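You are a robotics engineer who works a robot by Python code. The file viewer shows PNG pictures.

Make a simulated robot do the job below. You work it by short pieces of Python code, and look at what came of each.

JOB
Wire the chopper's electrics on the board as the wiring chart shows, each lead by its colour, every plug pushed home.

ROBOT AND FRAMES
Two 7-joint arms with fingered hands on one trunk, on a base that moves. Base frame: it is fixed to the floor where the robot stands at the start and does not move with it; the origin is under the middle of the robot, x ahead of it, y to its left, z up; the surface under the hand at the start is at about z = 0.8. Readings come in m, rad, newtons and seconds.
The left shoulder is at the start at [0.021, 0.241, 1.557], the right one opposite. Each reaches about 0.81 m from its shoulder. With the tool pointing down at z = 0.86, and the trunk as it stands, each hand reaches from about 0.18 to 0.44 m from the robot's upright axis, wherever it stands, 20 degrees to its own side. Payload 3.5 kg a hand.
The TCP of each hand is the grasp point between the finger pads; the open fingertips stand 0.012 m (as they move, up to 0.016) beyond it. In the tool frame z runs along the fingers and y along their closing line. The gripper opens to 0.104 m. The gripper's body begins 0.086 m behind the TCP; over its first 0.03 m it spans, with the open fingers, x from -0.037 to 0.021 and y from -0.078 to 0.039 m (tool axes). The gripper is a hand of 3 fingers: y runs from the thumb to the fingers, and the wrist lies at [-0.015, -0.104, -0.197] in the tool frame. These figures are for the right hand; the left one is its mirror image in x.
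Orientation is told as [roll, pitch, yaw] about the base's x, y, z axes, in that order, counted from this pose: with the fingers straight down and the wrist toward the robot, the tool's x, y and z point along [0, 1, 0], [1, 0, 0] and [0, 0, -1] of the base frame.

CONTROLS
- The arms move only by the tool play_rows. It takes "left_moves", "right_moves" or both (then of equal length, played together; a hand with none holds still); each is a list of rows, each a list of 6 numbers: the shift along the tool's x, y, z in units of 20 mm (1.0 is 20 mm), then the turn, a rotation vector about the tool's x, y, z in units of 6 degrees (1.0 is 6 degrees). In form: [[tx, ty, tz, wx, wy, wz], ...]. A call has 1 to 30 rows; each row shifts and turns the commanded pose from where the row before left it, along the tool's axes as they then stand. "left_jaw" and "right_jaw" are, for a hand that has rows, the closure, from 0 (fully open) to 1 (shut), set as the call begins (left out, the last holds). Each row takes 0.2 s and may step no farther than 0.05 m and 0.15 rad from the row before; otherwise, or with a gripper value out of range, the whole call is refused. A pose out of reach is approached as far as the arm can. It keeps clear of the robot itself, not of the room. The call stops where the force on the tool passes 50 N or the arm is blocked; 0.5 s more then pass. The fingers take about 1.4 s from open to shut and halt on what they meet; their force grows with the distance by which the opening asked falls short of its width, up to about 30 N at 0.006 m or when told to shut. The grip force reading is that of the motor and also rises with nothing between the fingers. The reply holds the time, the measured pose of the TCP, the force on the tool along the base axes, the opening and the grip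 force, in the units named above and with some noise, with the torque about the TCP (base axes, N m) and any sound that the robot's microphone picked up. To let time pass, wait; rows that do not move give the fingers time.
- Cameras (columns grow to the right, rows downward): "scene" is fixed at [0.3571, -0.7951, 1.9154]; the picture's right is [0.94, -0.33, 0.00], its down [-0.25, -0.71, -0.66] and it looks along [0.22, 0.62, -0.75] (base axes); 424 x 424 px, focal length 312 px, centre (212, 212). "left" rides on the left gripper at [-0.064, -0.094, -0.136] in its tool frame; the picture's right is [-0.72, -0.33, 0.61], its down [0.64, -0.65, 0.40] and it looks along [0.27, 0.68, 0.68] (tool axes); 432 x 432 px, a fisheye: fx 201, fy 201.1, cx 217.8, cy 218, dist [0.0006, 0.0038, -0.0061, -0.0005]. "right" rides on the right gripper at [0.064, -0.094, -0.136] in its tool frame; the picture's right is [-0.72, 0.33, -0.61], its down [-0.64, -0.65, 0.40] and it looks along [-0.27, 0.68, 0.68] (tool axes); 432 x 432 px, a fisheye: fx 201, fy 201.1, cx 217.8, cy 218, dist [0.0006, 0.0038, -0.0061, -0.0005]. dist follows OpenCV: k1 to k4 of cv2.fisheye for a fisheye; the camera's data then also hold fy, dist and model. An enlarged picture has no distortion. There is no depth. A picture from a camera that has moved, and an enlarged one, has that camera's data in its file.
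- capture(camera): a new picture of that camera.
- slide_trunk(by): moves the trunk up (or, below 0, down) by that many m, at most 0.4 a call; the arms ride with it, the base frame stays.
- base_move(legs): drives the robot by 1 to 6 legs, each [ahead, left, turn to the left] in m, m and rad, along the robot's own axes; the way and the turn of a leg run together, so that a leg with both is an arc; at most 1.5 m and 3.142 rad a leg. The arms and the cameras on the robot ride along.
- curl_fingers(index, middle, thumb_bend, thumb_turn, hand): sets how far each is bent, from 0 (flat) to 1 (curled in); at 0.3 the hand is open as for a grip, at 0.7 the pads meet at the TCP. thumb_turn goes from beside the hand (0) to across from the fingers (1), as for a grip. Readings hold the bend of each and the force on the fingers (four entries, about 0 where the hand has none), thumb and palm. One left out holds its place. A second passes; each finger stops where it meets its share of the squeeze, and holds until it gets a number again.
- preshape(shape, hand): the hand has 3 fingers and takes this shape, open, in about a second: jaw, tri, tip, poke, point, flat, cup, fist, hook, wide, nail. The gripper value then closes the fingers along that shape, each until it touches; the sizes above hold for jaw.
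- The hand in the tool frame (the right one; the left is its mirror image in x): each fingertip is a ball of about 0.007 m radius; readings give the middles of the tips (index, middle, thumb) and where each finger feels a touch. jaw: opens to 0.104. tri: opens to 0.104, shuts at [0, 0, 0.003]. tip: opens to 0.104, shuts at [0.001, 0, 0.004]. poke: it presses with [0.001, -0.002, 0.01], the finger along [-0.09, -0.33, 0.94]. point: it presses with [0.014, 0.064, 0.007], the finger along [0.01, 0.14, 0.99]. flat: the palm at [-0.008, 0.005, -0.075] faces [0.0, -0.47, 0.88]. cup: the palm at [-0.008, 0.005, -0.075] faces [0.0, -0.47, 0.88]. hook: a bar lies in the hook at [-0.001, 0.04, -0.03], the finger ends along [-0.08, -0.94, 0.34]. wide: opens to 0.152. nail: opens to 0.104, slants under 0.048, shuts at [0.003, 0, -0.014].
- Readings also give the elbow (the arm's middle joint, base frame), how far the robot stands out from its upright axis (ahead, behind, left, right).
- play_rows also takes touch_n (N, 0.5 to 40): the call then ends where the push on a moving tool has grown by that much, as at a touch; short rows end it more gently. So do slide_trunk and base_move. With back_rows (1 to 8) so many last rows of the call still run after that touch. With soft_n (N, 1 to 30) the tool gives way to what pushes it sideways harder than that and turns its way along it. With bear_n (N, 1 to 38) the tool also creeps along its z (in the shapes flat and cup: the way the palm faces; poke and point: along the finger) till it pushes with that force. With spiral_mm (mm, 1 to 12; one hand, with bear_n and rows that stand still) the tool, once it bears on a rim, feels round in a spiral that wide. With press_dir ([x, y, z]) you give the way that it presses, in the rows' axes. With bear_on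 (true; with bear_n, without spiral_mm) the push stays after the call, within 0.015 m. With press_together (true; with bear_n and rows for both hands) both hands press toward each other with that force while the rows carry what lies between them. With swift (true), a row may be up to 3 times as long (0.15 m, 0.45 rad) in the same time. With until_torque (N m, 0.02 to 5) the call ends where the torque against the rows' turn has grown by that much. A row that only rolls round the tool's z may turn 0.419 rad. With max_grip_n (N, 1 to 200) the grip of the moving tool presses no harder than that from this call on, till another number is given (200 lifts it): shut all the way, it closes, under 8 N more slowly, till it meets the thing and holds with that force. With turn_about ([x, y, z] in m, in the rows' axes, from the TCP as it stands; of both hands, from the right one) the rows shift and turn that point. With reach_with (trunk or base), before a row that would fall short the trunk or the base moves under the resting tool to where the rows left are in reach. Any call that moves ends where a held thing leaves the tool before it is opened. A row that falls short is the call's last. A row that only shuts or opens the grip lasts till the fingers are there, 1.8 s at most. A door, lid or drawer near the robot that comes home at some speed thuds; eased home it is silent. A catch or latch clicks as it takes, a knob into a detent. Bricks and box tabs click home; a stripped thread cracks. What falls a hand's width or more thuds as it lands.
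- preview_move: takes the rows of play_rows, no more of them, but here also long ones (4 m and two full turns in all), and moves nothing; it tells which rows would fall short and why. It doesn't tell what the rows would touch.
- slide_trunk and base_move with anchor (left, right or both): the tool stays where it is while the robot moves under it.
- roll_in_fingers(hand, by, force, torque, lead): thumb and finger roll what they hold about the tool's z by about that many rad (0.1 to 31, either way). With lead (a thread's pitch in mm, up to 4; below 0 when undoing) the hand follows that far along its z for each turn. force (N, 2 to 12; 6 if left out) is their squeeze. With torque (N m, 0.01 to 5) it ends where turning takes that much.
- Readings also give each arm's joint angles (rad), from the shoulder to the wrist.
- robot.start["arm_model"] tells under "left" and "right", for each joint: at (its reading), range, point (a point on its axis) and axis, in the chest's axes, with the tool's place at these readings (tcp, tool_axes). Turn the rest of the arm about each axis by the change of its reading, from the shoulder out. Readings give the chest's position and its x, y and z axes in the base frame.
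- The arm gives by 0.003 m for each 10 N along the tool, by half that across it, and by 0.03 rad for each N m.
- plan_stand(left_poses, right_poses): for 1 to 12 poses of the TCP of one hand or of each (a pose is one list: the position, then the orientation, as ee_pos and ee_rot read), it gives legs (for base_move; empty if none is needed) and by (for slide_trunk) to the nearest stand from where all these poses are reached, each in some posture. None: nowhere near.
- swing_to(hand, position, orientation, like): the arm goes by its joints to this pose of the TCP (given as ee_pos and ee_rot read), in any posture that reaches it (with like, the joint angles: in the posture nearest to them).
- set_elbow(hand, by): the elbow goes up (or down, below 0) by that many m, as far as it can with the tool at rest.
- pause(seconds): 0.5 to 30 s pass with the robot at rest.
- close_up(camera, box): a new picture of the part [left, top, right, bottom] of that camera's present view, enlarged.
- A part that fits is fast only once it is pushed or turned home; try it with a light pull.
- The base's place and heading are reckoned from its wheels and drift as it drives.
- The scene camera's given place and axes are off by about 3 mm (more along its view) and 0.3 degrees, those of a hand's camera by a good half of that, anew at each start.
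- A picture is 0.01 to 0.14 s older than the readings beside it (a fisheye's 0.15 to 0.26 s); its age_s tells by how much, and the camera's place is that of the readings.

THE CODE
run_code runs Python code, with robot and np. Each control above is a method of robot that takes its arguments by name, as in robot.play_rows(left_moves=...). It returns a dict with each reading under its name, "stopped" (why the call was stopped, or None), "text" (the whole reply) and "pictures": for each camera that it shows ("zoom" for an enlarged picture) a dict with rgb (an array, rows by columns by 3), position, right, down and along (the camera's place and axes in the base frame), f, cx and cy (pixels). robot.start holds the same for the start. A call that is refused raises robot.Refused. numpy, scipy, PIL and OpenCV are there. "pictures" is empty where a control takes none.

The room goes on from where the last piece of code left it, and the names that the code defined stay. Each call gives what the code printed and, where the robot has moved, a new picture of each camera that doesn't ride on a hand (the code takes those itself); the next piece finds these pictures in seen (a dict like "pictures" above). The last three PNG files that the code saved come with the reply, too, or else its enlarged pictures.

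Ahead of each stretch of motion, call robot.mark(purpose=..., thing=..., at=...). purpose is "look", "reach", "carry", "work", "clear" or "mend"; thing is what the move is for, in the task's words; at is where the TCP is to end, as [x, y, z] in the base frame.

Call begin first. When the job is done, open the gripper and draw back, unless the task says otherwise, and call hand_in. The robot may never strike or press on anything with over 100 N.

Request:
begin()

```text
The code runs in /workdir/runs/start0.
time: 0.0
left_ee_pos: [0.3401, 0.2805, 1.2826]
left_ee_rot: [0.0, 0.001, 0.0]
left_ft_force: [-0.8, 1.2, 0.4]
left_wrist_torque: [-0.02, 0.0, 0.0]
left_gripper_width: 0.1038
left_finger_force: 0.1
left_shape: jaw
left_bend: [0.3, 0.3, 0.3, 0.97]
left_finger forces: [0.0, 0.0, 0.0, 0.0, 0.0, 0.0]
left_fingertips: [[-0.0068, 0.0581, 0.0032], [0.0098, 0.0587, 0.0042], [0.0, -0.0588, 0.0019]]
left_joint angles: [-0.005, 0.531, 0.042, 2.51, 0.452, -1.777, 0.407]
left_elbow: [0.0459, 0.3968, 1.2989]
right_ee_pos: [0.3975, -0.1009, 1.289]
right_ee_rot: [-0.001, -0.001, 0.0]
right_ft_force: [-0.3, -0.6, 0.2]
right_wrist_torque: [-0.02, -0.01, -0.01]
right_gripper_width: 0.1039
right_finger_force: 0.0
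right_shape: jaw
right_bend: [0.3, 0.3, 0.3, 0.97]
right_finger forces: [0.0, 0.0, 0.1, 0.0, 0.0, 0.0]
right_fingertips: [[0.0061, 0.058, 0.0029], [-0.0113, 0.0587, 0.004], [0.0006, -0.0593, 0.002]]
right_joint angles: [0.426, 0.161, -0.607, 2.229, 0.003, -1.957, 0.627]
right_elbow: [0.1667, -0.2747, 1.2944]
trunk travel left (down, up): [-0.651, 0.103]
robot x, y, heading: [0.0016, 0.0008, 0.004]
stands out: [0.473, 0.24, 0.464, 0.343]
chest position: [0.0, -0.0006, 1.5571]
chest axes: [[1.0, 0.0, -0.0022], [0.0, 1.0, 0.0], [0.0022, 0.0, 1.0]]
at 0 s; pictures: scene
```

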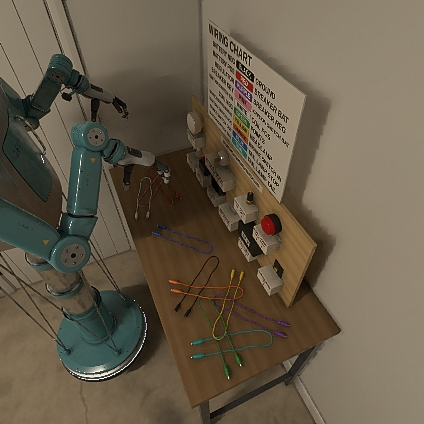

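```python
from PIL import Image
import cv2
print(robot.start.keys())
print(robot.start['text'])
def save(p,name,scale=1):
    im=Image.fromarray(p['rgb'])
    if scale!=1: im=im.resize((im.width*scale,im.height*scale),Image.LANCZOS)
    im.save(name)
z=robot.close_up(camera='scene',box=[190,10,330,210])
print(z['text'])
p=z['pictures']['zoom']; print({k:(v if k!='rgb' else v.shape) for k,v in p.items()})
save(p,'a.png')
l=robot.capture(camera='left'); save(l['pictures']['left'],'l.png',2)
r=robot.capture(camera='right'); save(r['pictures']['right'],'r.png',2)
print({k:(v if k!='rgb' else v.shape) for k,v in r['pictures']['right'].items()})
```

```text
dict_keys(['stopped', 'text', 'time', 'left_ee_pos', 'left_ee_rot', 'left_ft_force', 'left_wrist_torque', 'left_gripper_width', 'left_finger_force', 'left_shape', 'left_bend', 'left_finger forces', 'left_fingertips', 'left_joint angles', 'left_elbow', 'right_ee_pos', 'right_ee_rot', 'right_ft_force', 'right_wrist_torque', 'right_gripper_width', 'right_finger_force', 'right_shape', 'right_bend', 'right_finger forces', 'right_fingertips', 'right_joint angles', 'right_elbow', 'trunk travel left (down, up)', 'robot x, y, heading', 'stands out', 'chest position', 'chest axes', 'pictures', 'arm_model'])
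time: 0.0
left_ee_pos: [0.3401, 0.2805, 1.2826]
left_ee_rot: [0.0, 0.001, 0.0]
left_ft_force: [-0.8, 1.2, 0.4]
left_wrist_torque: [-0.02, 0.0, 0.0]
left_gripper_width: 0.1038
left_finger_force: 0.1
left_shape: jaw
left_bend: [0.3, 0.3, 0.3, 0.97]
left_finger forces: [0.0, 0.0, 0.0, 0.0, 0.0, 0.0]
left_fingertips: [[-0.0068, 0.0581, 0.0032], [0.0098, 0.0587, 0.0042], [0.0, -0.0588, 0.0019]]
left_joint angles: [-0.005, 0.531, 0.042, 2.51, 0.452, -1.777, 0.407]
left_elbow: [0.0459, 0.3968, 1.2989]
right_ee_pos: [0.3975, -0.1009, 1.289]
right_ee_rot: [-0.001, -0.001, 0.0]
right_ft_force: [-0.3, -0.6, 0.2]
right_wrist_torque: [-0.02, -0.01, -0.01]
right_gripper_width: 0.1039
right_finger_force: 0.0
right_shape: jaw
right_bend: [0.3, 0.3, 0.3, 0.97]
right_finger forces: [0.0, 0.0, 0.1, 0.0, 0.0, 0.0]
right_fingertips: [[0.0061, 0.058, 0.0029], [-0.0113, 0.0587, 0.004], [0.0006, -0.0593, 0.002]]
right_joint angles: [0.426, 0.161, -0.607, 2.229, 0.003, -1.957, 0.627]
right_elbow: [0.1667, -0.2747, 1.2944]
trunk travel left (down, up): [-0.651, 0.103]
robot x, y, heading: [0.0016, 0.0008, 0.004]
stands out: [0.473, 0.24, 0.464, 0.343]
chest position: [0.0, -0.0006, 1.5571]
chest axes: [[1.0, 0.0, -0.0022], [0.0, 1.0, 0.0], [0.0022, 0.0, 1.0]]
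2.12 times; it has an f, cx and cy of its own
{'position': array([ 0.3571, -0.7951,  1.9154]), 'right': array([ 0.9431, -0.3326,  0.    ]), 'down': array([-0.2509, -0.7114, -0.6565]), 'along': array([ 0.2184,  0.6191, -0.7543]), 'f': 662.0, 'cx': 110.2, 'cy': 428.2, 'age_s': 0.101, 'rgb': (424, 424, 3)}
{'position': array([ 0.3026, -0.035 ,  1.4244]), 'right': array([ 0.3254, -0.7199,  0.613 ]), 'down': array([-0.6531, -0.6399, -0.4048]), 'along': array([ 0.6837, -0.2686, -0.6784]), 'f': 201.0, 'cx': 217.8, 'cy': 218.0, 'fy': 201.1, 'dist': array([ 0.0006,  0.0038, -0.0061, -0.0005]), 'model': 'fisheye', 'age_s': 0.197, 'rgb': (432, 432, 3)}
at 0 s; pictures: a.png, l.png, r.png
```

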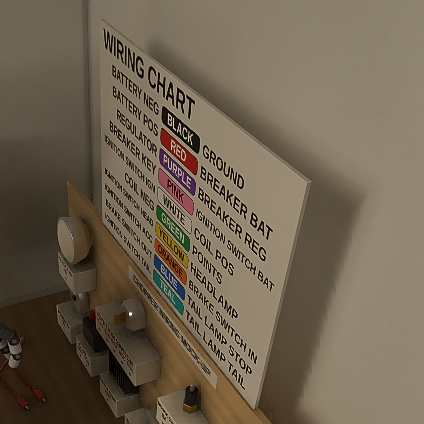

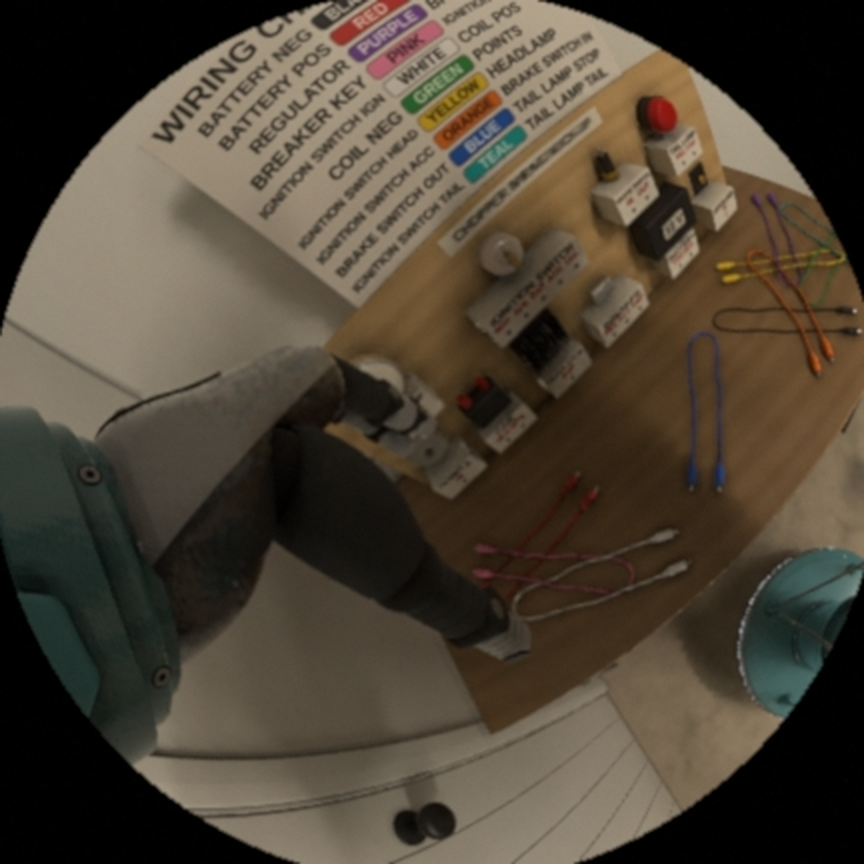

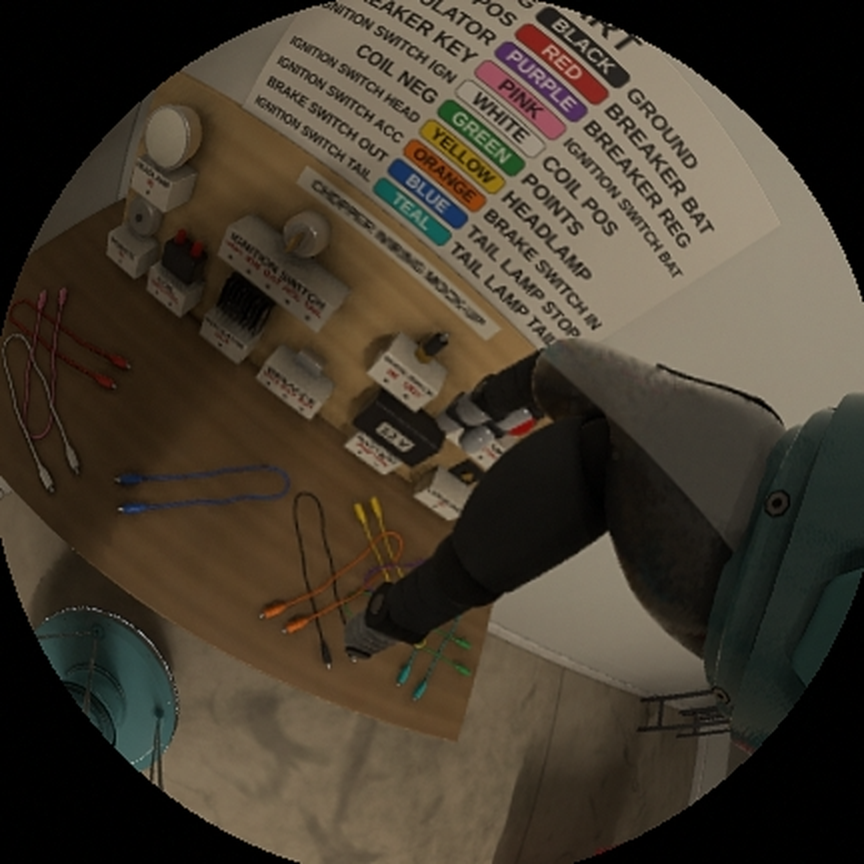

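```python
def zoom(cam,box,name=None,scale=2):
    z=robot.close_up(camera=cam,box=[float(b) for b in box])
    p=z['pictures']['zoom']
    if name: save(p,name,scale)
    return p
p1=zoom('scene',[155,225,315,385],'a.png')
p2=zoom('scene',[120,150,230,260],'b.png')
p3=zoom('scene',[175,100,305,310],'c.png')
print(robot.start['arm_model'])
```

```text
{'left': {'at': [-0.00506, 0.53075, 0.04154, 2.50996, 0.45239, -1.77744, 0.40701], 'range': [[-1.15192, 2.96706], [-0.40143, 2.56563], [-2.56563, 2.56563], [0.03491, 2.51327], [-2.86234, 2.86234], [-2.00713, 2.00713], [-3.00197, 3.00197]], 'point': [[0.02, 0.1735, 0.0], [0.02, 0.2405, 0.0], [0.0196, 0.2863, -0.078], [0.0474, 0.3942, -0.2596], [0.1234, 0.3691, -0.2111], [0.2357, 0.2958, -0.0775], [0.2688, 0.2957, -0.1214]], 'axis': [[0.0, -1.0, 0.0], [1.0, 0.0, -0.0051], [0.0044, -0.5062, 0.8624], [0.0389, -0.8617, -0.5059], [-0.5935, 0.3874, -0.7055], [-0.3165, -0.9182, -0.2381], [-0.6025, 0.0007, 0.7981]], 'slides': [False, False, False, False, False, False, False], 'tcp': [0.3403, 0.2805, -0.2747], 'tool_axes': [[0.0005, 1.0, -0.0005], [1.0, -0.0005, 0.0009], [0.0009, -0.0005, -1.0]]}, 'right': {'at': [0.42638, 0.16092, -0.60703, 2.22913, 0.00349, -1.95617, 0.62675], 'range': [[-1.15192, 2.96706], [-0.40143, 2.56563], [-2.56563, 2.56563], [0.03491, 2.51327], [-2.86234, 2.86234], [-2.00713, 2.00713], [-3.00197, 3.00197]], 'point': [[0.02, -0.1735, 0.0], [0.02, -0.2405, 0.0], [0.0569, -0.255, -0.0813], [0.1657, -0.2727, -0.2637], [0.2219, -0.218, -0.2125], [0.2922, -0.1151, -0.07], [0.3254, -0.1151, -0.1139]], 'axis': [[0.0, -1.0, 0.0], [-0.9105, 0.0, -0.4136], [0.4083, -0.1603, -0.8987], [0.4649, -0.8107, 0.3558], [0.3716, 0.5434, 0.7527], [0.4677, -0.81, 0.3539], [0.6034, 0.0, -0.7974]], 'slides': [False, False, False, False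, False, False, False], 'tcp': [0.3971, -0.1, -0.2671], 'tool_axes': [[0.0, 1.0, 0.0], [1.0, 0.0, 0.002], [0.002, 0.0, -1.0]]}}
at 0 s; pictures: a.png, b.png, c.png
```

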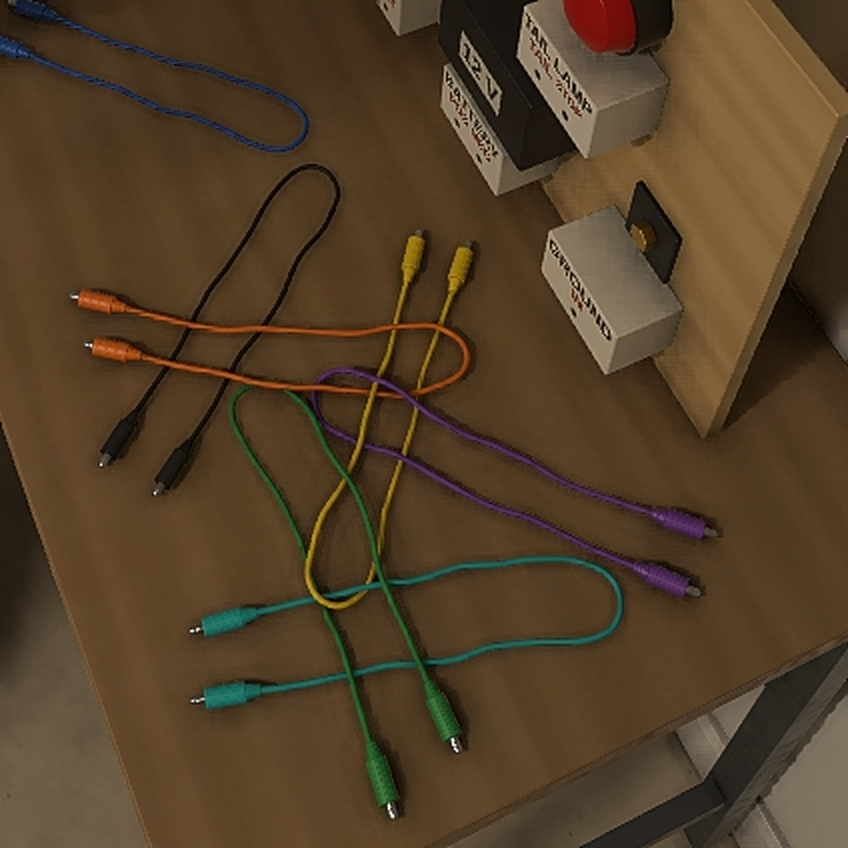

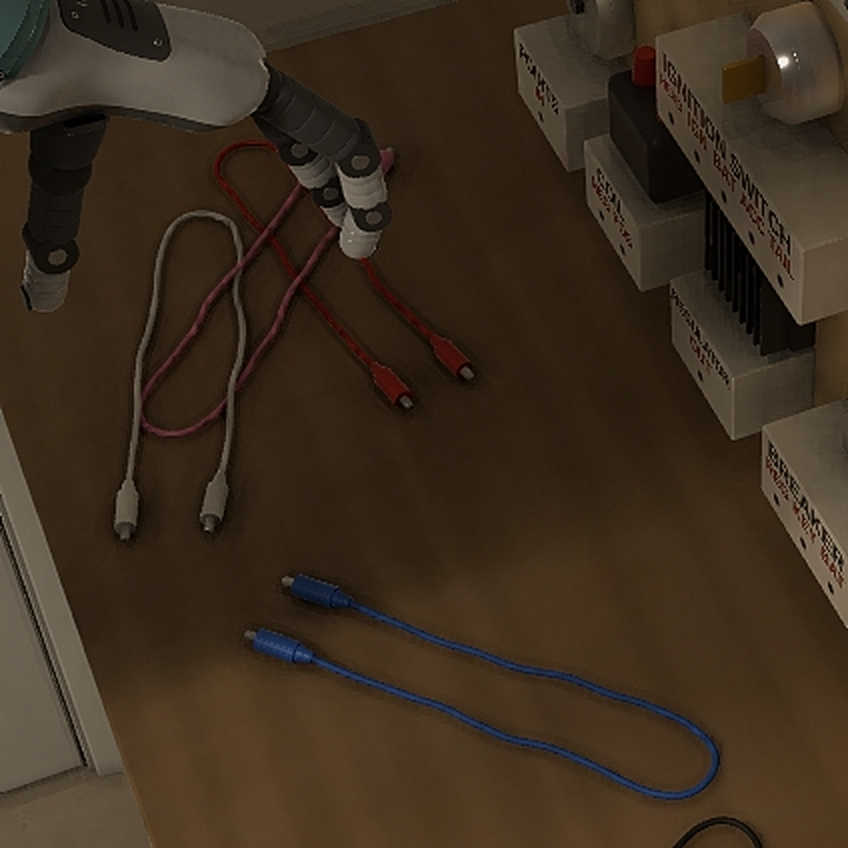

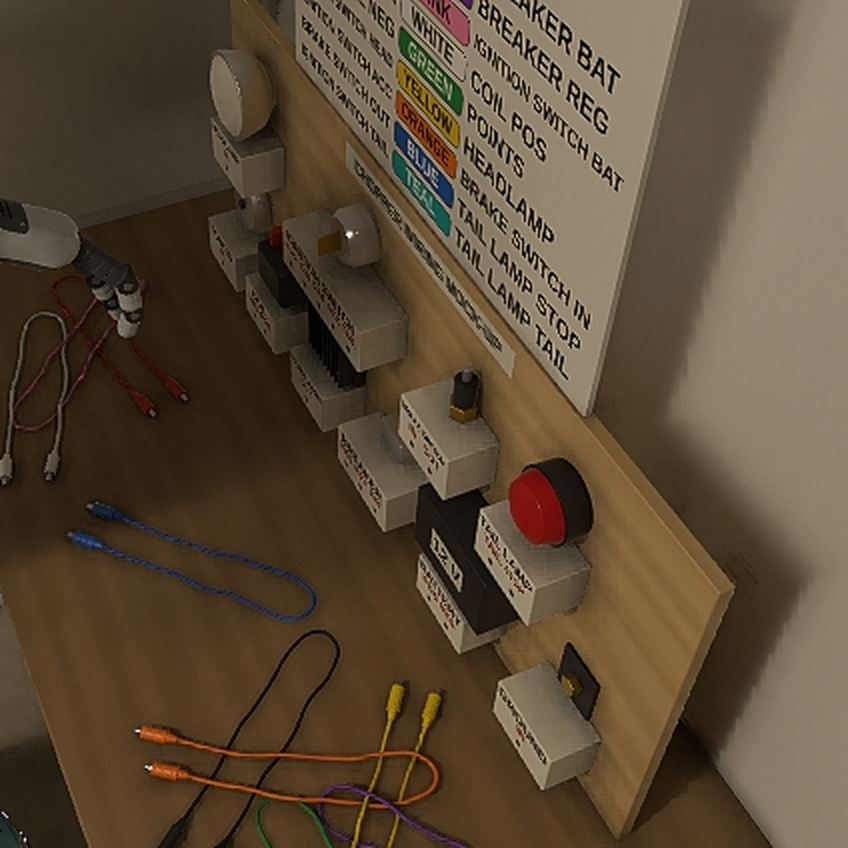

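```python
p1=zoom('right',[40,50,130,160],'a.png')
p2=zoom('right',[100,100,190,210],'b.png')
p3=zoom('right',[160,160,260,260],'c.png')
for p in (p1,p2,p3): print({k:(v if k!='rgb' else v.shape) for k,v in p.items()})
```

```text
{'position': array([ 0.3026, -0.035 ,  1.4244]), 'right': array([ 0.3254, -0.7199,  0.613 ]), 'down': array([-0.6531, -0.6399, -0.4048]), 'along': array([ 0.6837, -0.2686, -0.6784]), 'f': 236.5, 'cx': 507.0, 'cy': 507.0, 'age_s': 0.197, 'rgb': (432, 432, 3)}
{'position': array([ 0.3026, -0.035 ,  1.4244]), 'right': array([ 0.3254, -0.7199,  0.613 ]), 'down': array([-0.6531, -0.6399, -0.4048]), 'along': array([ 0.6837, -0.2686, -0.6784]), 'f': 589.8, 'cx': 484.4, 'cy': 455.4, 'age_s': 0.197, 'rgb': (432, 432, 3)}
{'position': array([ 0.3026, -0.035 ,  1.4244]), 'right': array([ 0.3254, -0.7199,  0.613 ]), 'down': array([-0.6531, -0.6399, -0.4048]), 'along': array([ 0.6837, -0.2686, -0.6784]), 'f': 824.6, 'cx': 251.0, 'cy': 251.8, 'age_s': 0.197, 'rgb': (432, 432, 3)}
at 0 s; pictures: a.png, b.png, c.png
```

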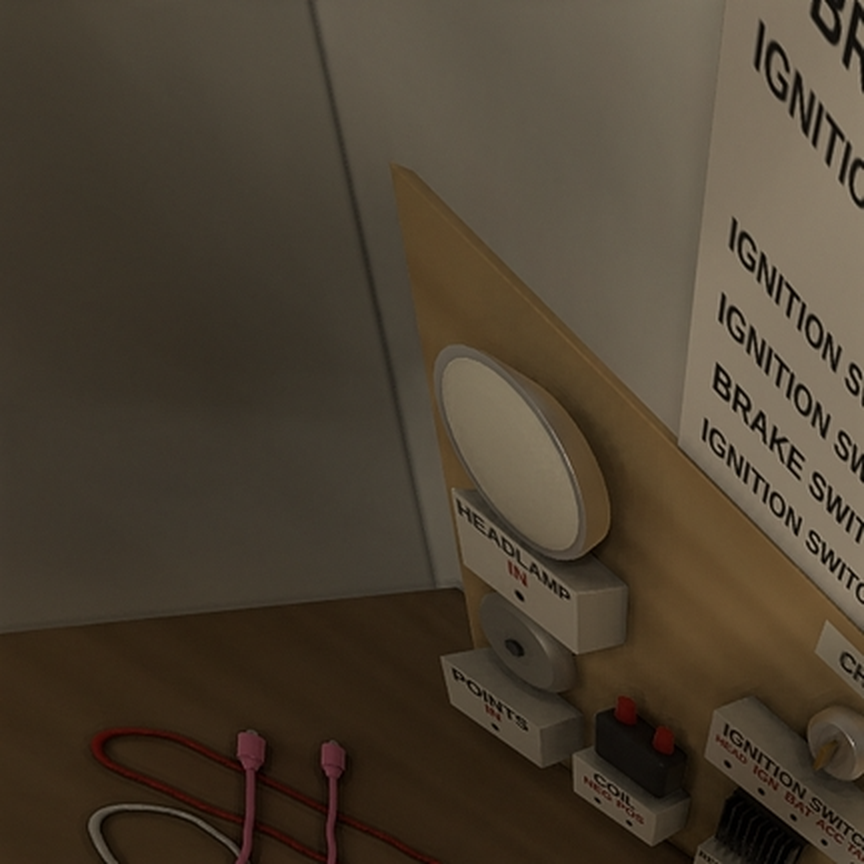

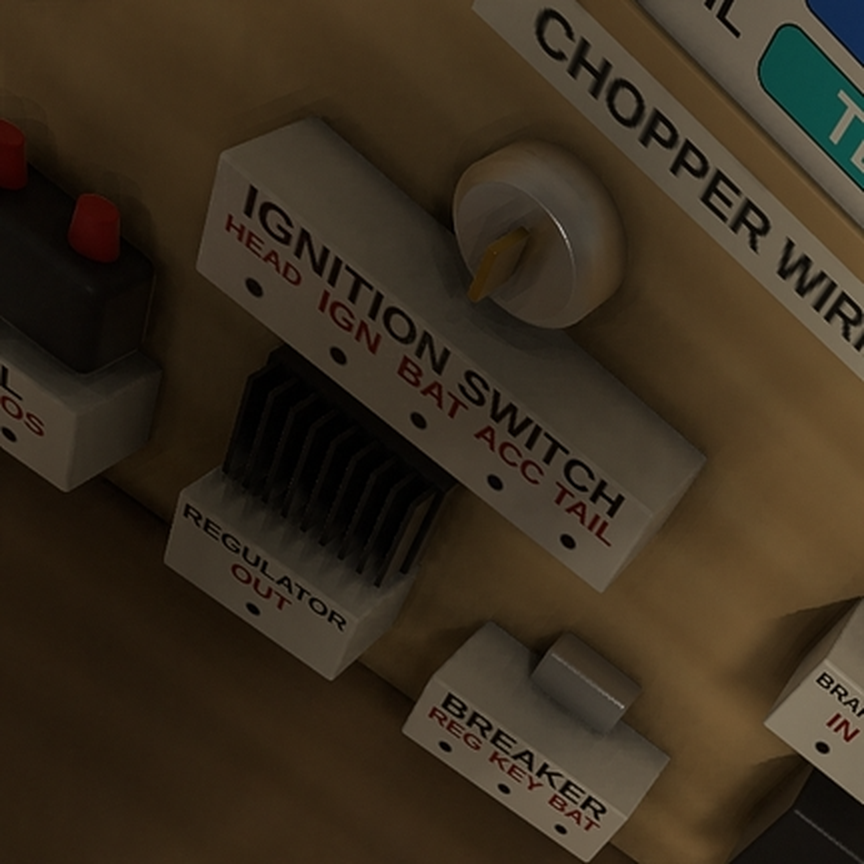

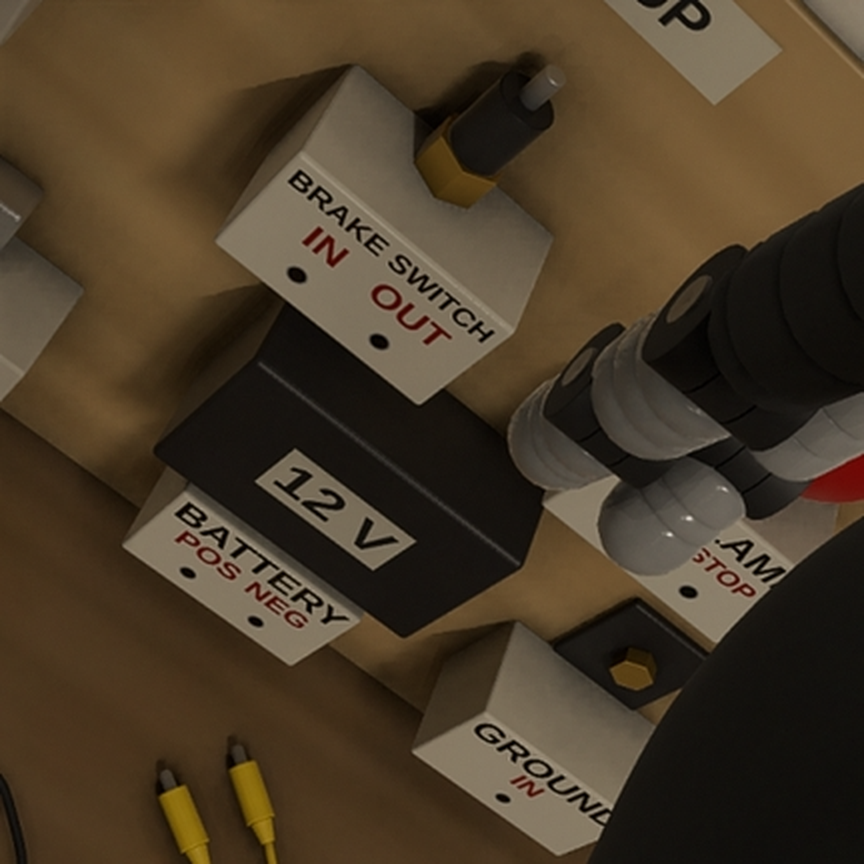

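```python
from scipy.spatial.transform import Rotation as Rot
from scipy.optimize import least_squares
np.set_printoptions(precision=4,suppress=True,linewidth=150)
def ray(p,u,v):
    x=(u-p['cx'])/p['f']; y=(v-p['cy'])/p.get('fy',p['f'])
    if p.get('model')=='fisheye':
        td=np.hypot(x,y); k=p['dist']; th=td
        for _ in range(20):
            th=td/(1+k[0]*th**2+k[1]*th**4+k[2]*th**6+k[3]*th**8)
        s=np.sin(th)/max(td,1e-9); d=np.array([x*s,y*s,np.cos(th)])
    else: d=np.array([x,y,1.0])
    d=d[0]*np.array(p['right'])+d[1]*np.array(p['down'])+d[2]*np.array(p['along'])
    return np.array(p['position'],float),d/np.linalg.norm(d)
def proj(p,X):
    D=np.asarray(X,float)-p['position']
    x=D@p['right']; y=D@p['down']; z=D@p['along']
    if p.get('model')=='fisheye':
        r=np.hypot(x,y); th=np.arctan2(r,z); k=p['dist']
        td=th*(1+k[0]*th**2+k[1]*th**4+k[2]*th**6+k[3]*th**8)
        return np.stack([p['cx']+p['f']*td*x/np.maximum(r,1e-9),p['cy']+p['fy']*td*y/np.maximum(r,1e-9)],-1)
    return np.stack([p['cx']+p['f']*x/z,p['cy']+p['f']*y/z],-1)
def tri(rays):
    A=np.zeros((3,3));b=np.zeros(3)
    for o,d in rays:
        M=np.eye(3)-np.outer(d,d);A+=M;b+=M@o
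    X=np.linalg.solve(A,b)
    return X,[float(np.linalg.norm(np.cross(X-o,d))) for o,d in rays]
def hit(p,u,v,axis,val):
    o,d=ray(p,u,v); return o+d*(val-o[axis])/d[axis]
S0=robot.start['pictures']['scene']; L0=l['pictures']['left']; R0=r['pictures']['right']
p1=zoom('scene',[200,30,300,130],'a.png')
p2=zoom('scene',[200,100,300,200],'b.png')
p3=zoom('left',[230,30,380,180],'c.png')
```

```text
at 0 s; pictures: a.png, b.png, c.png
```

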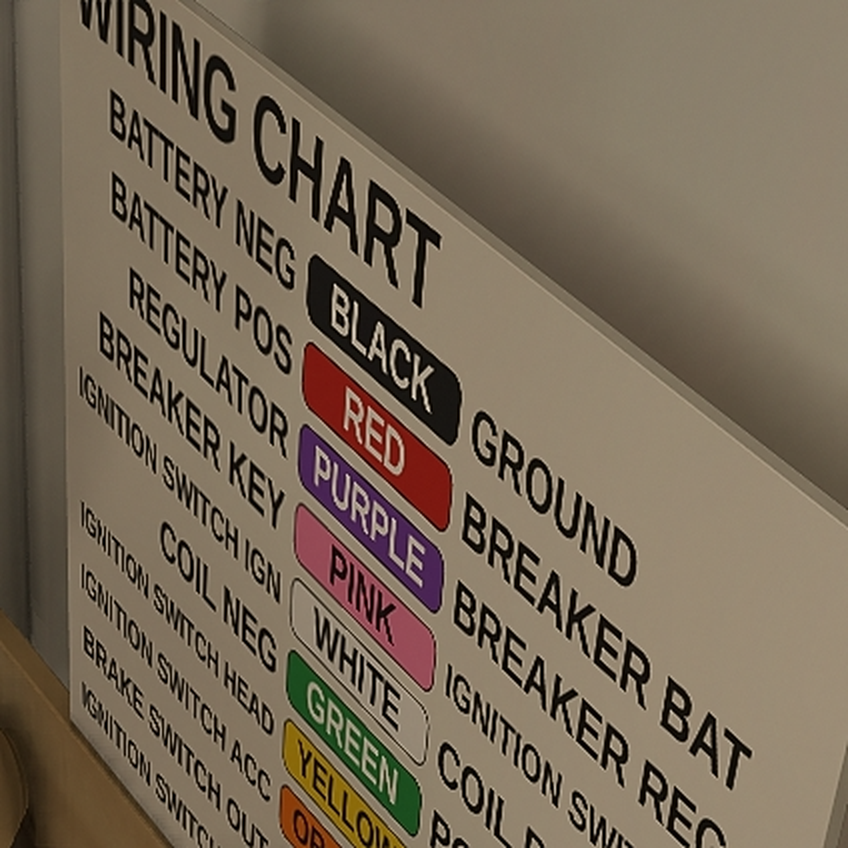

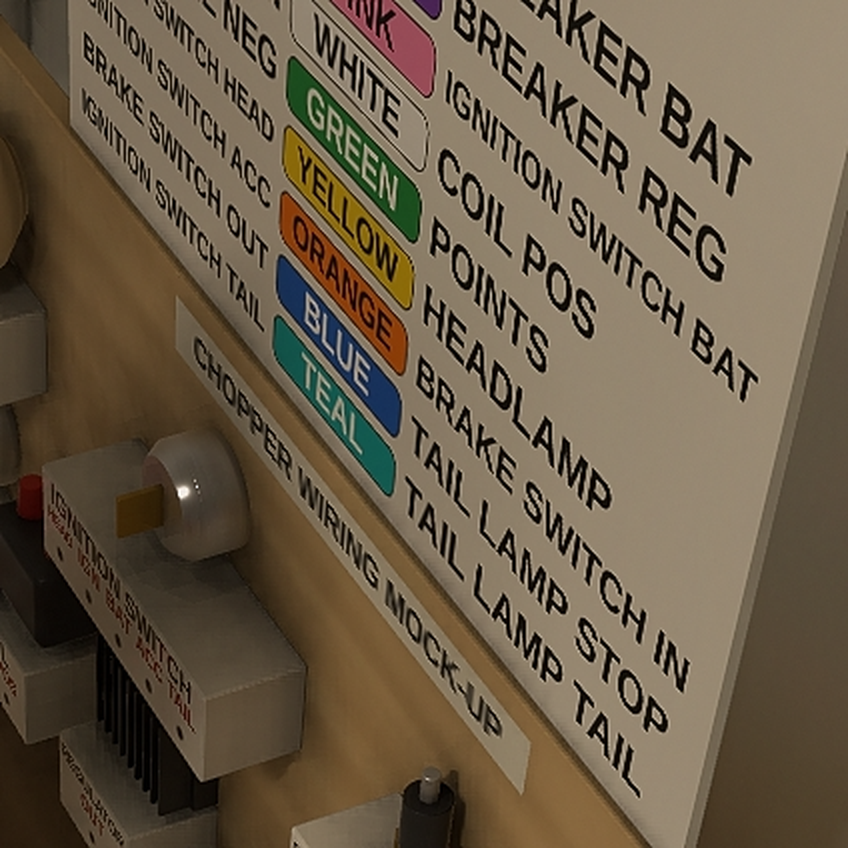

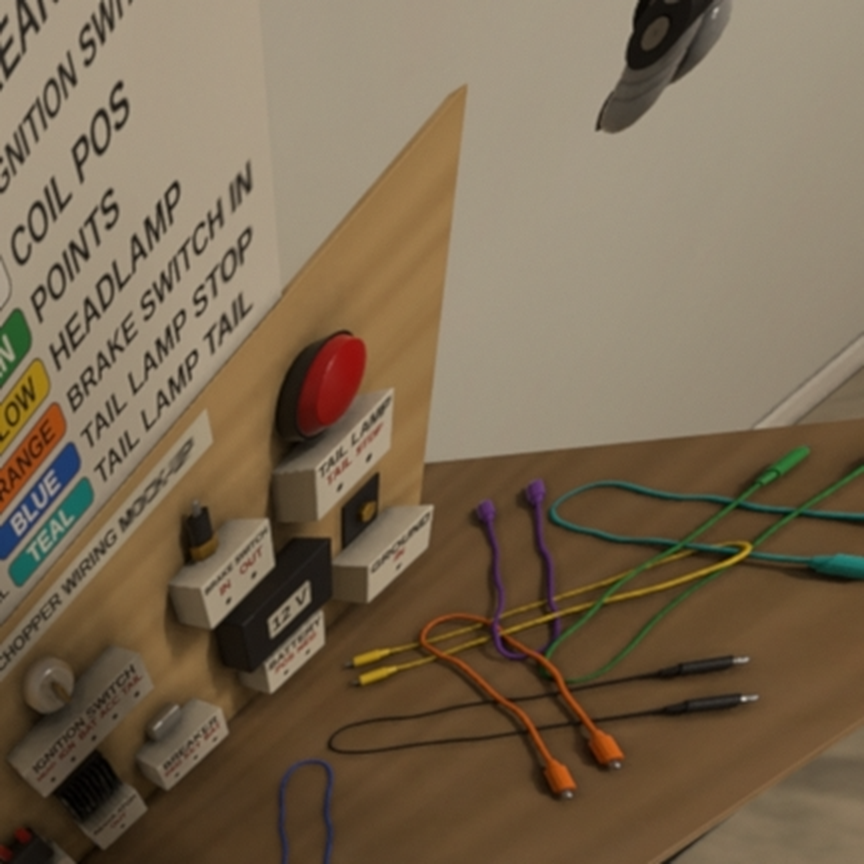

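```python
Ra=zoom('right',[40,50,130,160]); Rb=zoom('right',[100,100,190,210]); Rc=zoom('right',[160,160,260,260])
Lc=zoom('left',[230,30,380,180]); Sc=zoom('scene',[175,100,305,310])
def r2(p,u,v,s=2): return ray(p,(u+0.5)/s-0.5,(v+0.5)/s-0.5)
print('brake in',tri([r2(Rc,296,274),r2(Lc,228,600)]))
print('brake out',tri([r2(Rc,379,341),r2(Lc,254,579)]))
print('stop',tri([r2(Rc,688,591),r2(Lc,366,464),r2(Sc,512,593)]))
print('ground',tri([r2(Rc,503,798),r2(Lc,404,566),r2(Sc,518,742)]))
print('ign tail',tri([r2(Rb,568,541),r2(Lc,134,700)]))
for nm,(p,u,v) in dict(head=(Ra,519,596),points=(Ra,495,727),cneg=(Ra,597,803),cpos=(Ra,629,823),ihead=(Rb,254,287),iign=(Rb,338,355),ibat=(Rb,418,420),iacc=(Rb,495,482),itail=(Rb,568,541),reg=(Rb,252,608),breg=(Rb,445,746),bkey=(Rb,503,788),bbat=(Rb,560,829),pos=(Rc,187,573),neg=(Rc,255,621)).items():
    o,d=r2(p,u,v); print(nm,o+d*(0.63-o[0])/d[0])
```

```text
brake in (array([ 0.7017, -0.0836,  1.0441]), [0.0003227872930808087, 0.00032278729308049574])
brake out (array([ 0.7091, -0.1207,  1.0369]), [0.002399666013260898, 0.0023996660132606182])
stop (array([ 0.7239, -0.2728,  1.0323]), [0.0035446356566546638, 0.0005353339833601703, 0.0035107812123011685])
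ground (array([ 0.7251, -0.3259,  0.8608]), [0.004911623846387025, 0.0038401003352076194, 0.0013176162199693565])
ign tail (array([0.7029, 0.0562, 1.0309]), [0.001821340810725413, 0.0018213408107252416])
head [0.63   0.339  1.0822]
points [0.63   0.3774 0.9239]
cneg [0.63   0.2755 0.9306]
cpos [0.63   0.2417 0.9382]
ihead [0.63   0.1643 1.0955]
iign [0.63   0.1326 1.0978]
ibat [0.63   0.1012 1.1   ]
iacc [0.63   0.0701 1.1024]
itail [0.63   0.0396 1.1046]
reg [0.63   0.1321 0.9501]
breg [0.63   0.0382 0.9602]
bkey [0.63   0.0085 0.963 ]
bbat [ 0.63   -0.0213  0.9661]
pos [ 0.63   -0.1218  0.9766]
neg [ 0.63   -0.1495  0.9799]
at 0 s; pictures: 016_zoom.png, 017_zoom.png, 018_zoom.png
```

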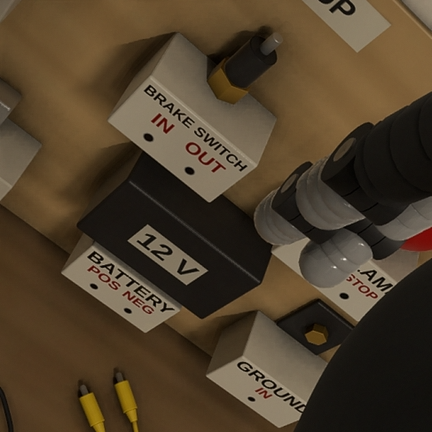

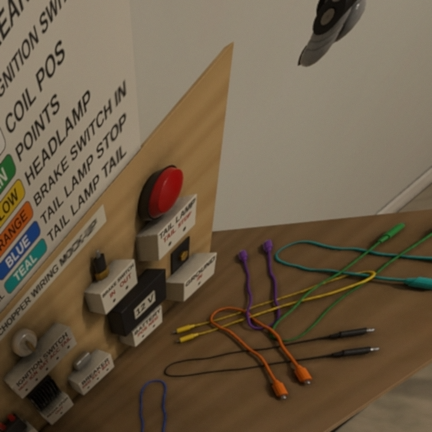

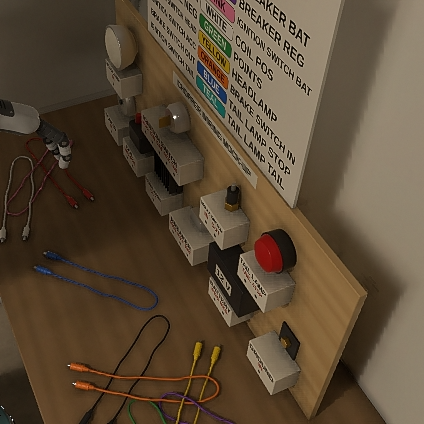

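```python
from PIL import ImageDraw
rough={}
for nm,(p,u,v) in dict(head=(Ra,519,596),points=(Ra,495,727),cneg=(Ra,597,803),cpos=(Ra,629,823),ihead=(Rb,254,287),iign=(Rb,338,355),ibat=(Rb,418,420),iacc=(Rb,495,482),itail=(Rb,568,541),reg=(Rb,252,608),breg=(Rb,445,746),bkey=(Rb,503,788),bbat=(Rb,560,829),pos=(Rc,187,573),neg=(Rc,255,621),bin=(Rc,296,274),bout=(Rc,379,341),stop=(Rc,688,591),ground=(Rc,503,798)).items():
    o,d=r2(p,u,v); rough[nm]=o+d*(0.708-o[0])/d[0]
rough['tail']=rough['stop']+[0,0.04,0]
def zoom_at(cam,base,X,h=36):
    u,v=proj(base,X); W=base['rgb'].shape[1]
    u=np.clip(u,h,W-h); v=np.clip(v,h,W-h)
    return zoom(cam,[u-h,v-h,u+h,v+h])
def mosaic(ims,cols,name):
    w,h=ims[0].size; rows=(len(ims)+cols-1)//cols
    M=Image.new('RGB',(w*cols,h*rows))
    for i,im in enumerate(ims): M.paste(im,((i%cols)*w,(i//cols)*h))
    M.save(name)
def crop(p,X,h=40,s=2,label='',gain=1.5,marks=()):
    u,v=proj(p,X); u0=int(round(u))-h; v0=int(round(v))-h
    im=Image.fromarray(np.clip(p['rgb']*gain,0,255).astype(np.uint8)).crop((u0,v0,u0+2*h,v0+2*h)).resize((2*h*s,2*h*s),Image.BICUBIC)
    d=ImageDraw.Draw(im); d.text((2,2),label,fill=(255,255,0))
    for m in marks:
        a=(m[0]-u0+0.5)*s-0.5; b=(m[1]-v0+0.5)*s-0.5
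        d.line([a-8,b,a-3,b],fill=(0,255,0));d.line([a+3,b,a+8,b],fill=(0,255,0));d.line([a,b-8,a,b-3],fill=(0,255,0));d.line([a,b+3,a,b+8],fill=(0,255,0))
    return im
Z={}
for cam,base,fn in (('scene',S0,'a.png'),('left',L0,'b.png'),('right',R0,'c.png')):
    ims=[]
    for nm,X in rough.items():
        p=zoom_at(cam,base,X); Z[cam,nm]=p
        ims.append(crop(p,X,h=45,s=2,label=nm,marks=[proj(p,X)]))
    mosaic(ims,5,fn)
for k,v in rough.items(): print(k,v)
```

```text
head [0.708  0.4281 1.0006]
points [0.708  0.4756 0.8047]
cneg [0.708  0.3495 0.8129]
cpos [0.708  0.3076 0.8224]
ihead [0.708  0.2118 1.0171]
iign [0.708  0.1725 1.02  ]
ibat [0.708  0.1337 1.0227]
iacc [0.708  0.0951 1.0257]
itail [0.708  0.0573 1.0285]
reg [0.708  0.1719 0.8371]
breg [0.708  0.0557 0.8496]
bkey [0.708  0.0189 0.8531]
bbat [ 0.708  -0.018   0.8569]
pos [ 0.708  -0.1425  0.87  ]
neg [ 0.708  -0.1768  0.874 ]
bin [ 0.708  -0.0843  1.0386]
bout [ 0.708  -0.1198  1.0412]
stop [ 0.708  -0.2615  1.0516]
ground [ 0.708  -0.3085  0.8883]
tail [ 0.708  -0.2215  1.0516]
at 0 s; pictures: a.png, b.png, c.png
```

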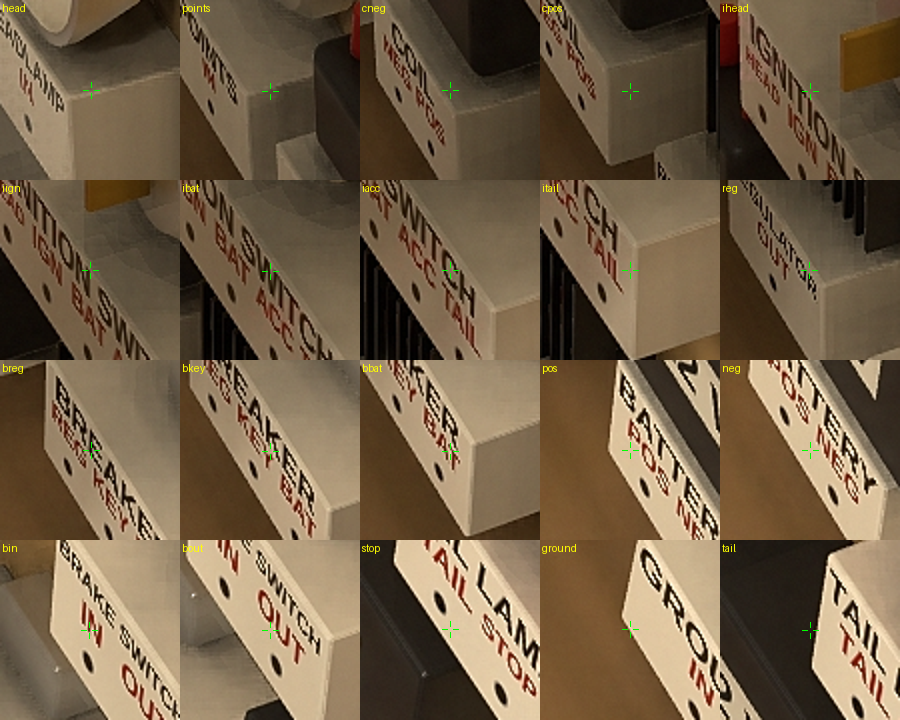

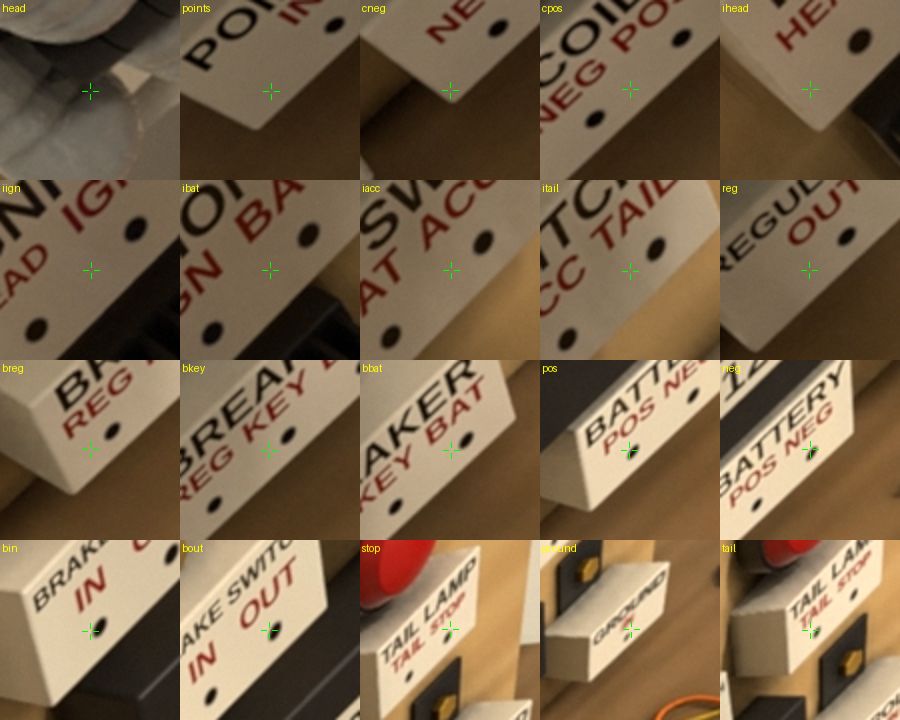

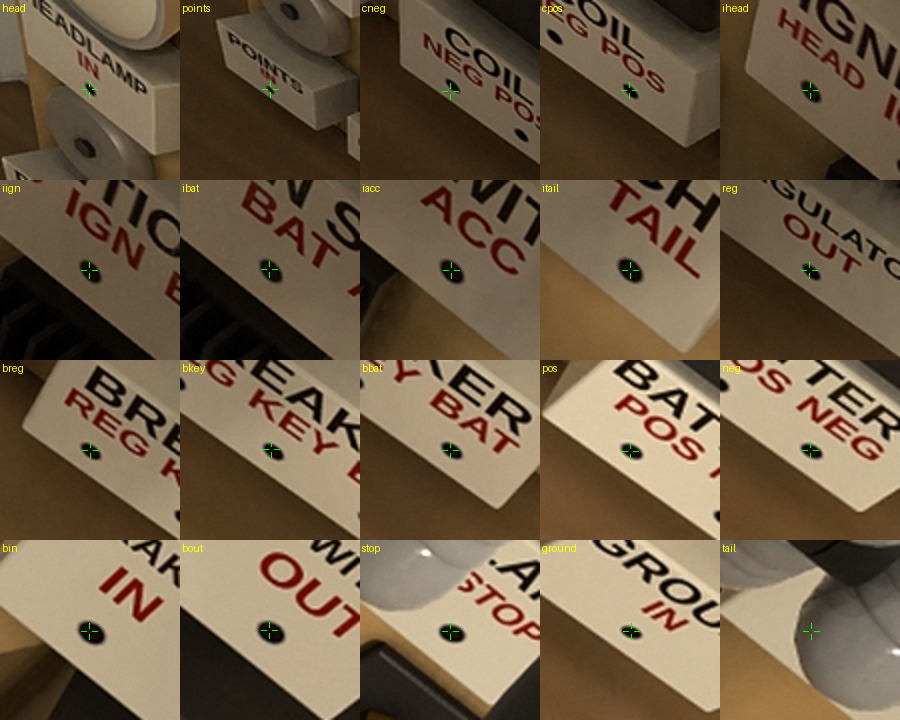

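```python
from scipy import ndimage as ndi
def blob(p,u,v,h=9):
    g=p['rgb'].astype(float).mean(2)
    u0=int(round(u));v0=int(round(v))
    sub=g[v0-h:v0+h+1,u0-h:u0+h+1]
    sm=ndi.gaussian_filter(sub,1.0)
    c=sm[h-3:h+4,h-3:h+4]; j,i=np.unravel_index(c.argmin(),c.shape); j+=h-3;i+=h-3
    bg=np.percentile(sub,70); lo=sm[j,i]
    lab,n=ndi.label(sm<lo+0.55*(bg-lo)); m=lab==lab[j,i]
    m2=ndi.binary_dilation(m,iterations=1)
    w=np.clip((bg-sub)/(bg-lo),0,1)*m2
    yy,xx=np.mgrid[:sub.shape[0],:sub.shape[1]]
    return u0-h+(w*xx).sum()/w.sum(), v0-h+(w*yy).sum()/w.sum(), w.sum()
names=list(rough)
seedS=dict(head=(28,124),points=(211,113),cneg=(400,107),cpos=(581,102),ihead=(766,121),iign=(47,293),ibat=(232,294),iacc=(415,294),itail=(602,293),reg=(765,291),breg=(68,466),bkey=(252,468),bbat=(438,470),pos=(645,492),neg=(833,494),bin=(88,662),bout=(276,664),stop=(501,693),ground=(690,702),tail=(857,709))
seedL=dict(points=(334,25),cneg=(497,28),cpos=(681,37),ihead=(859,40),iign=(135,229),ibat=(308,234),iacc=(483,241),itail=(655,248),reg=(846,236),breg=(112,431),bkey=(288,436),bbat=(466,440),pos=(632,452),neg=(812,454),bin=(99,626),bout=(274,630),stop=(447,636),tail=(815,635))
obs={}
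for i,nm in enumerate(names):
    ox=(i%5)*180; oy=(i//5)*180
    obs[nm]=[]
    for cam,seed in (('scene',seedS.get(nm)),('left',seedL.get(nm)),('right',(ox+90,oy+90) if nm!='tail' else None)):
        if seed is None: continue
        p=Z[cam,nm]; u,v=proj(p,rough[nm]); u0=int(round(u))-45; v0=int(round(v))-45
        uu=u0+(seed[0]-ox+0.5)/2-0.5; vv=v0+(seed[1]-oy+0.5)/2-0.5
        b=blob(p,uu,vv)
        obs[nm].append((cam,p,b[0],b[1]))
    X,e=tri([ray(p,u,v) for c,p,u,v in obs[nm]])
    print(nm,X,np.round(np.array(e)*1000,1))
```

```text
head [0.6678 0.3797 1.0362] [6.9 6.9]
points [0.6657 0.4234 0.8543] [3.9 7.5 6.3]
cneg [0.6753 0.3152 0.8568] [12.8  4.9  8.5]
cpos [0.6797 0.2805 0.859 ] [7.1 2.5 5.7]
ihead [0.6849 0.1949 1.0353] [7.  2.2 5.3]
iign [0.6878 0.1592 1.035 ] [6.6 1.9 5.1]
ibat [0.6909 0.1233 1.0349] [6.5 2.  5. ]
iacc [0.6939 0.0875 1.0348] [6.2 1.9 4.9]
itail [0.6968 0.0518 1.0349] [6.1 2.1 4.8]
reg [0.6857 0.1576 0.8598] [11.   4.3  7. ]
breg [0.6983 0.0499 0.8585] [5.5 2.3 4.7]
bkey [0.7013 0.0138 0.8584] [5.3 2.3 4.5]
bbat [ 0.7039 -0.022   0.8585] [4.9 2.  4.4]
pos [ 0.7138 -0.148   0.8588] [4.2 2.  3.9]
neg [ 0.7165 -0.1838  0.8589] [4.  1.9 3.7]
bin [ 0.708  -0.0881  1.0349] [5.1 1.8 4.1]
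bout [ 0.7108 -0.1242  1.0349] [4.8 1.7 3.9]
stop [ 0.7225 -0.2737  1.0353] [3.9 1.7 3.2]
ground [ 0.7284 -0.325   0.8567] [2.8 2.8]
tail [ 0.7187 -0.2394  1.035 ] [2.6 2.6]
at 0 s; pictures: none, as the robot has not moved
```

```python
pa=zoom('scene',[180,325,251,396],'a.png')
pb=zoom('scene',[160,255,231,326],'b.png')
pc=zoom('right',[120,270,192,342],'c.png')
```

```text
at 0 s; pictures: a.png, b.png, c.png
```

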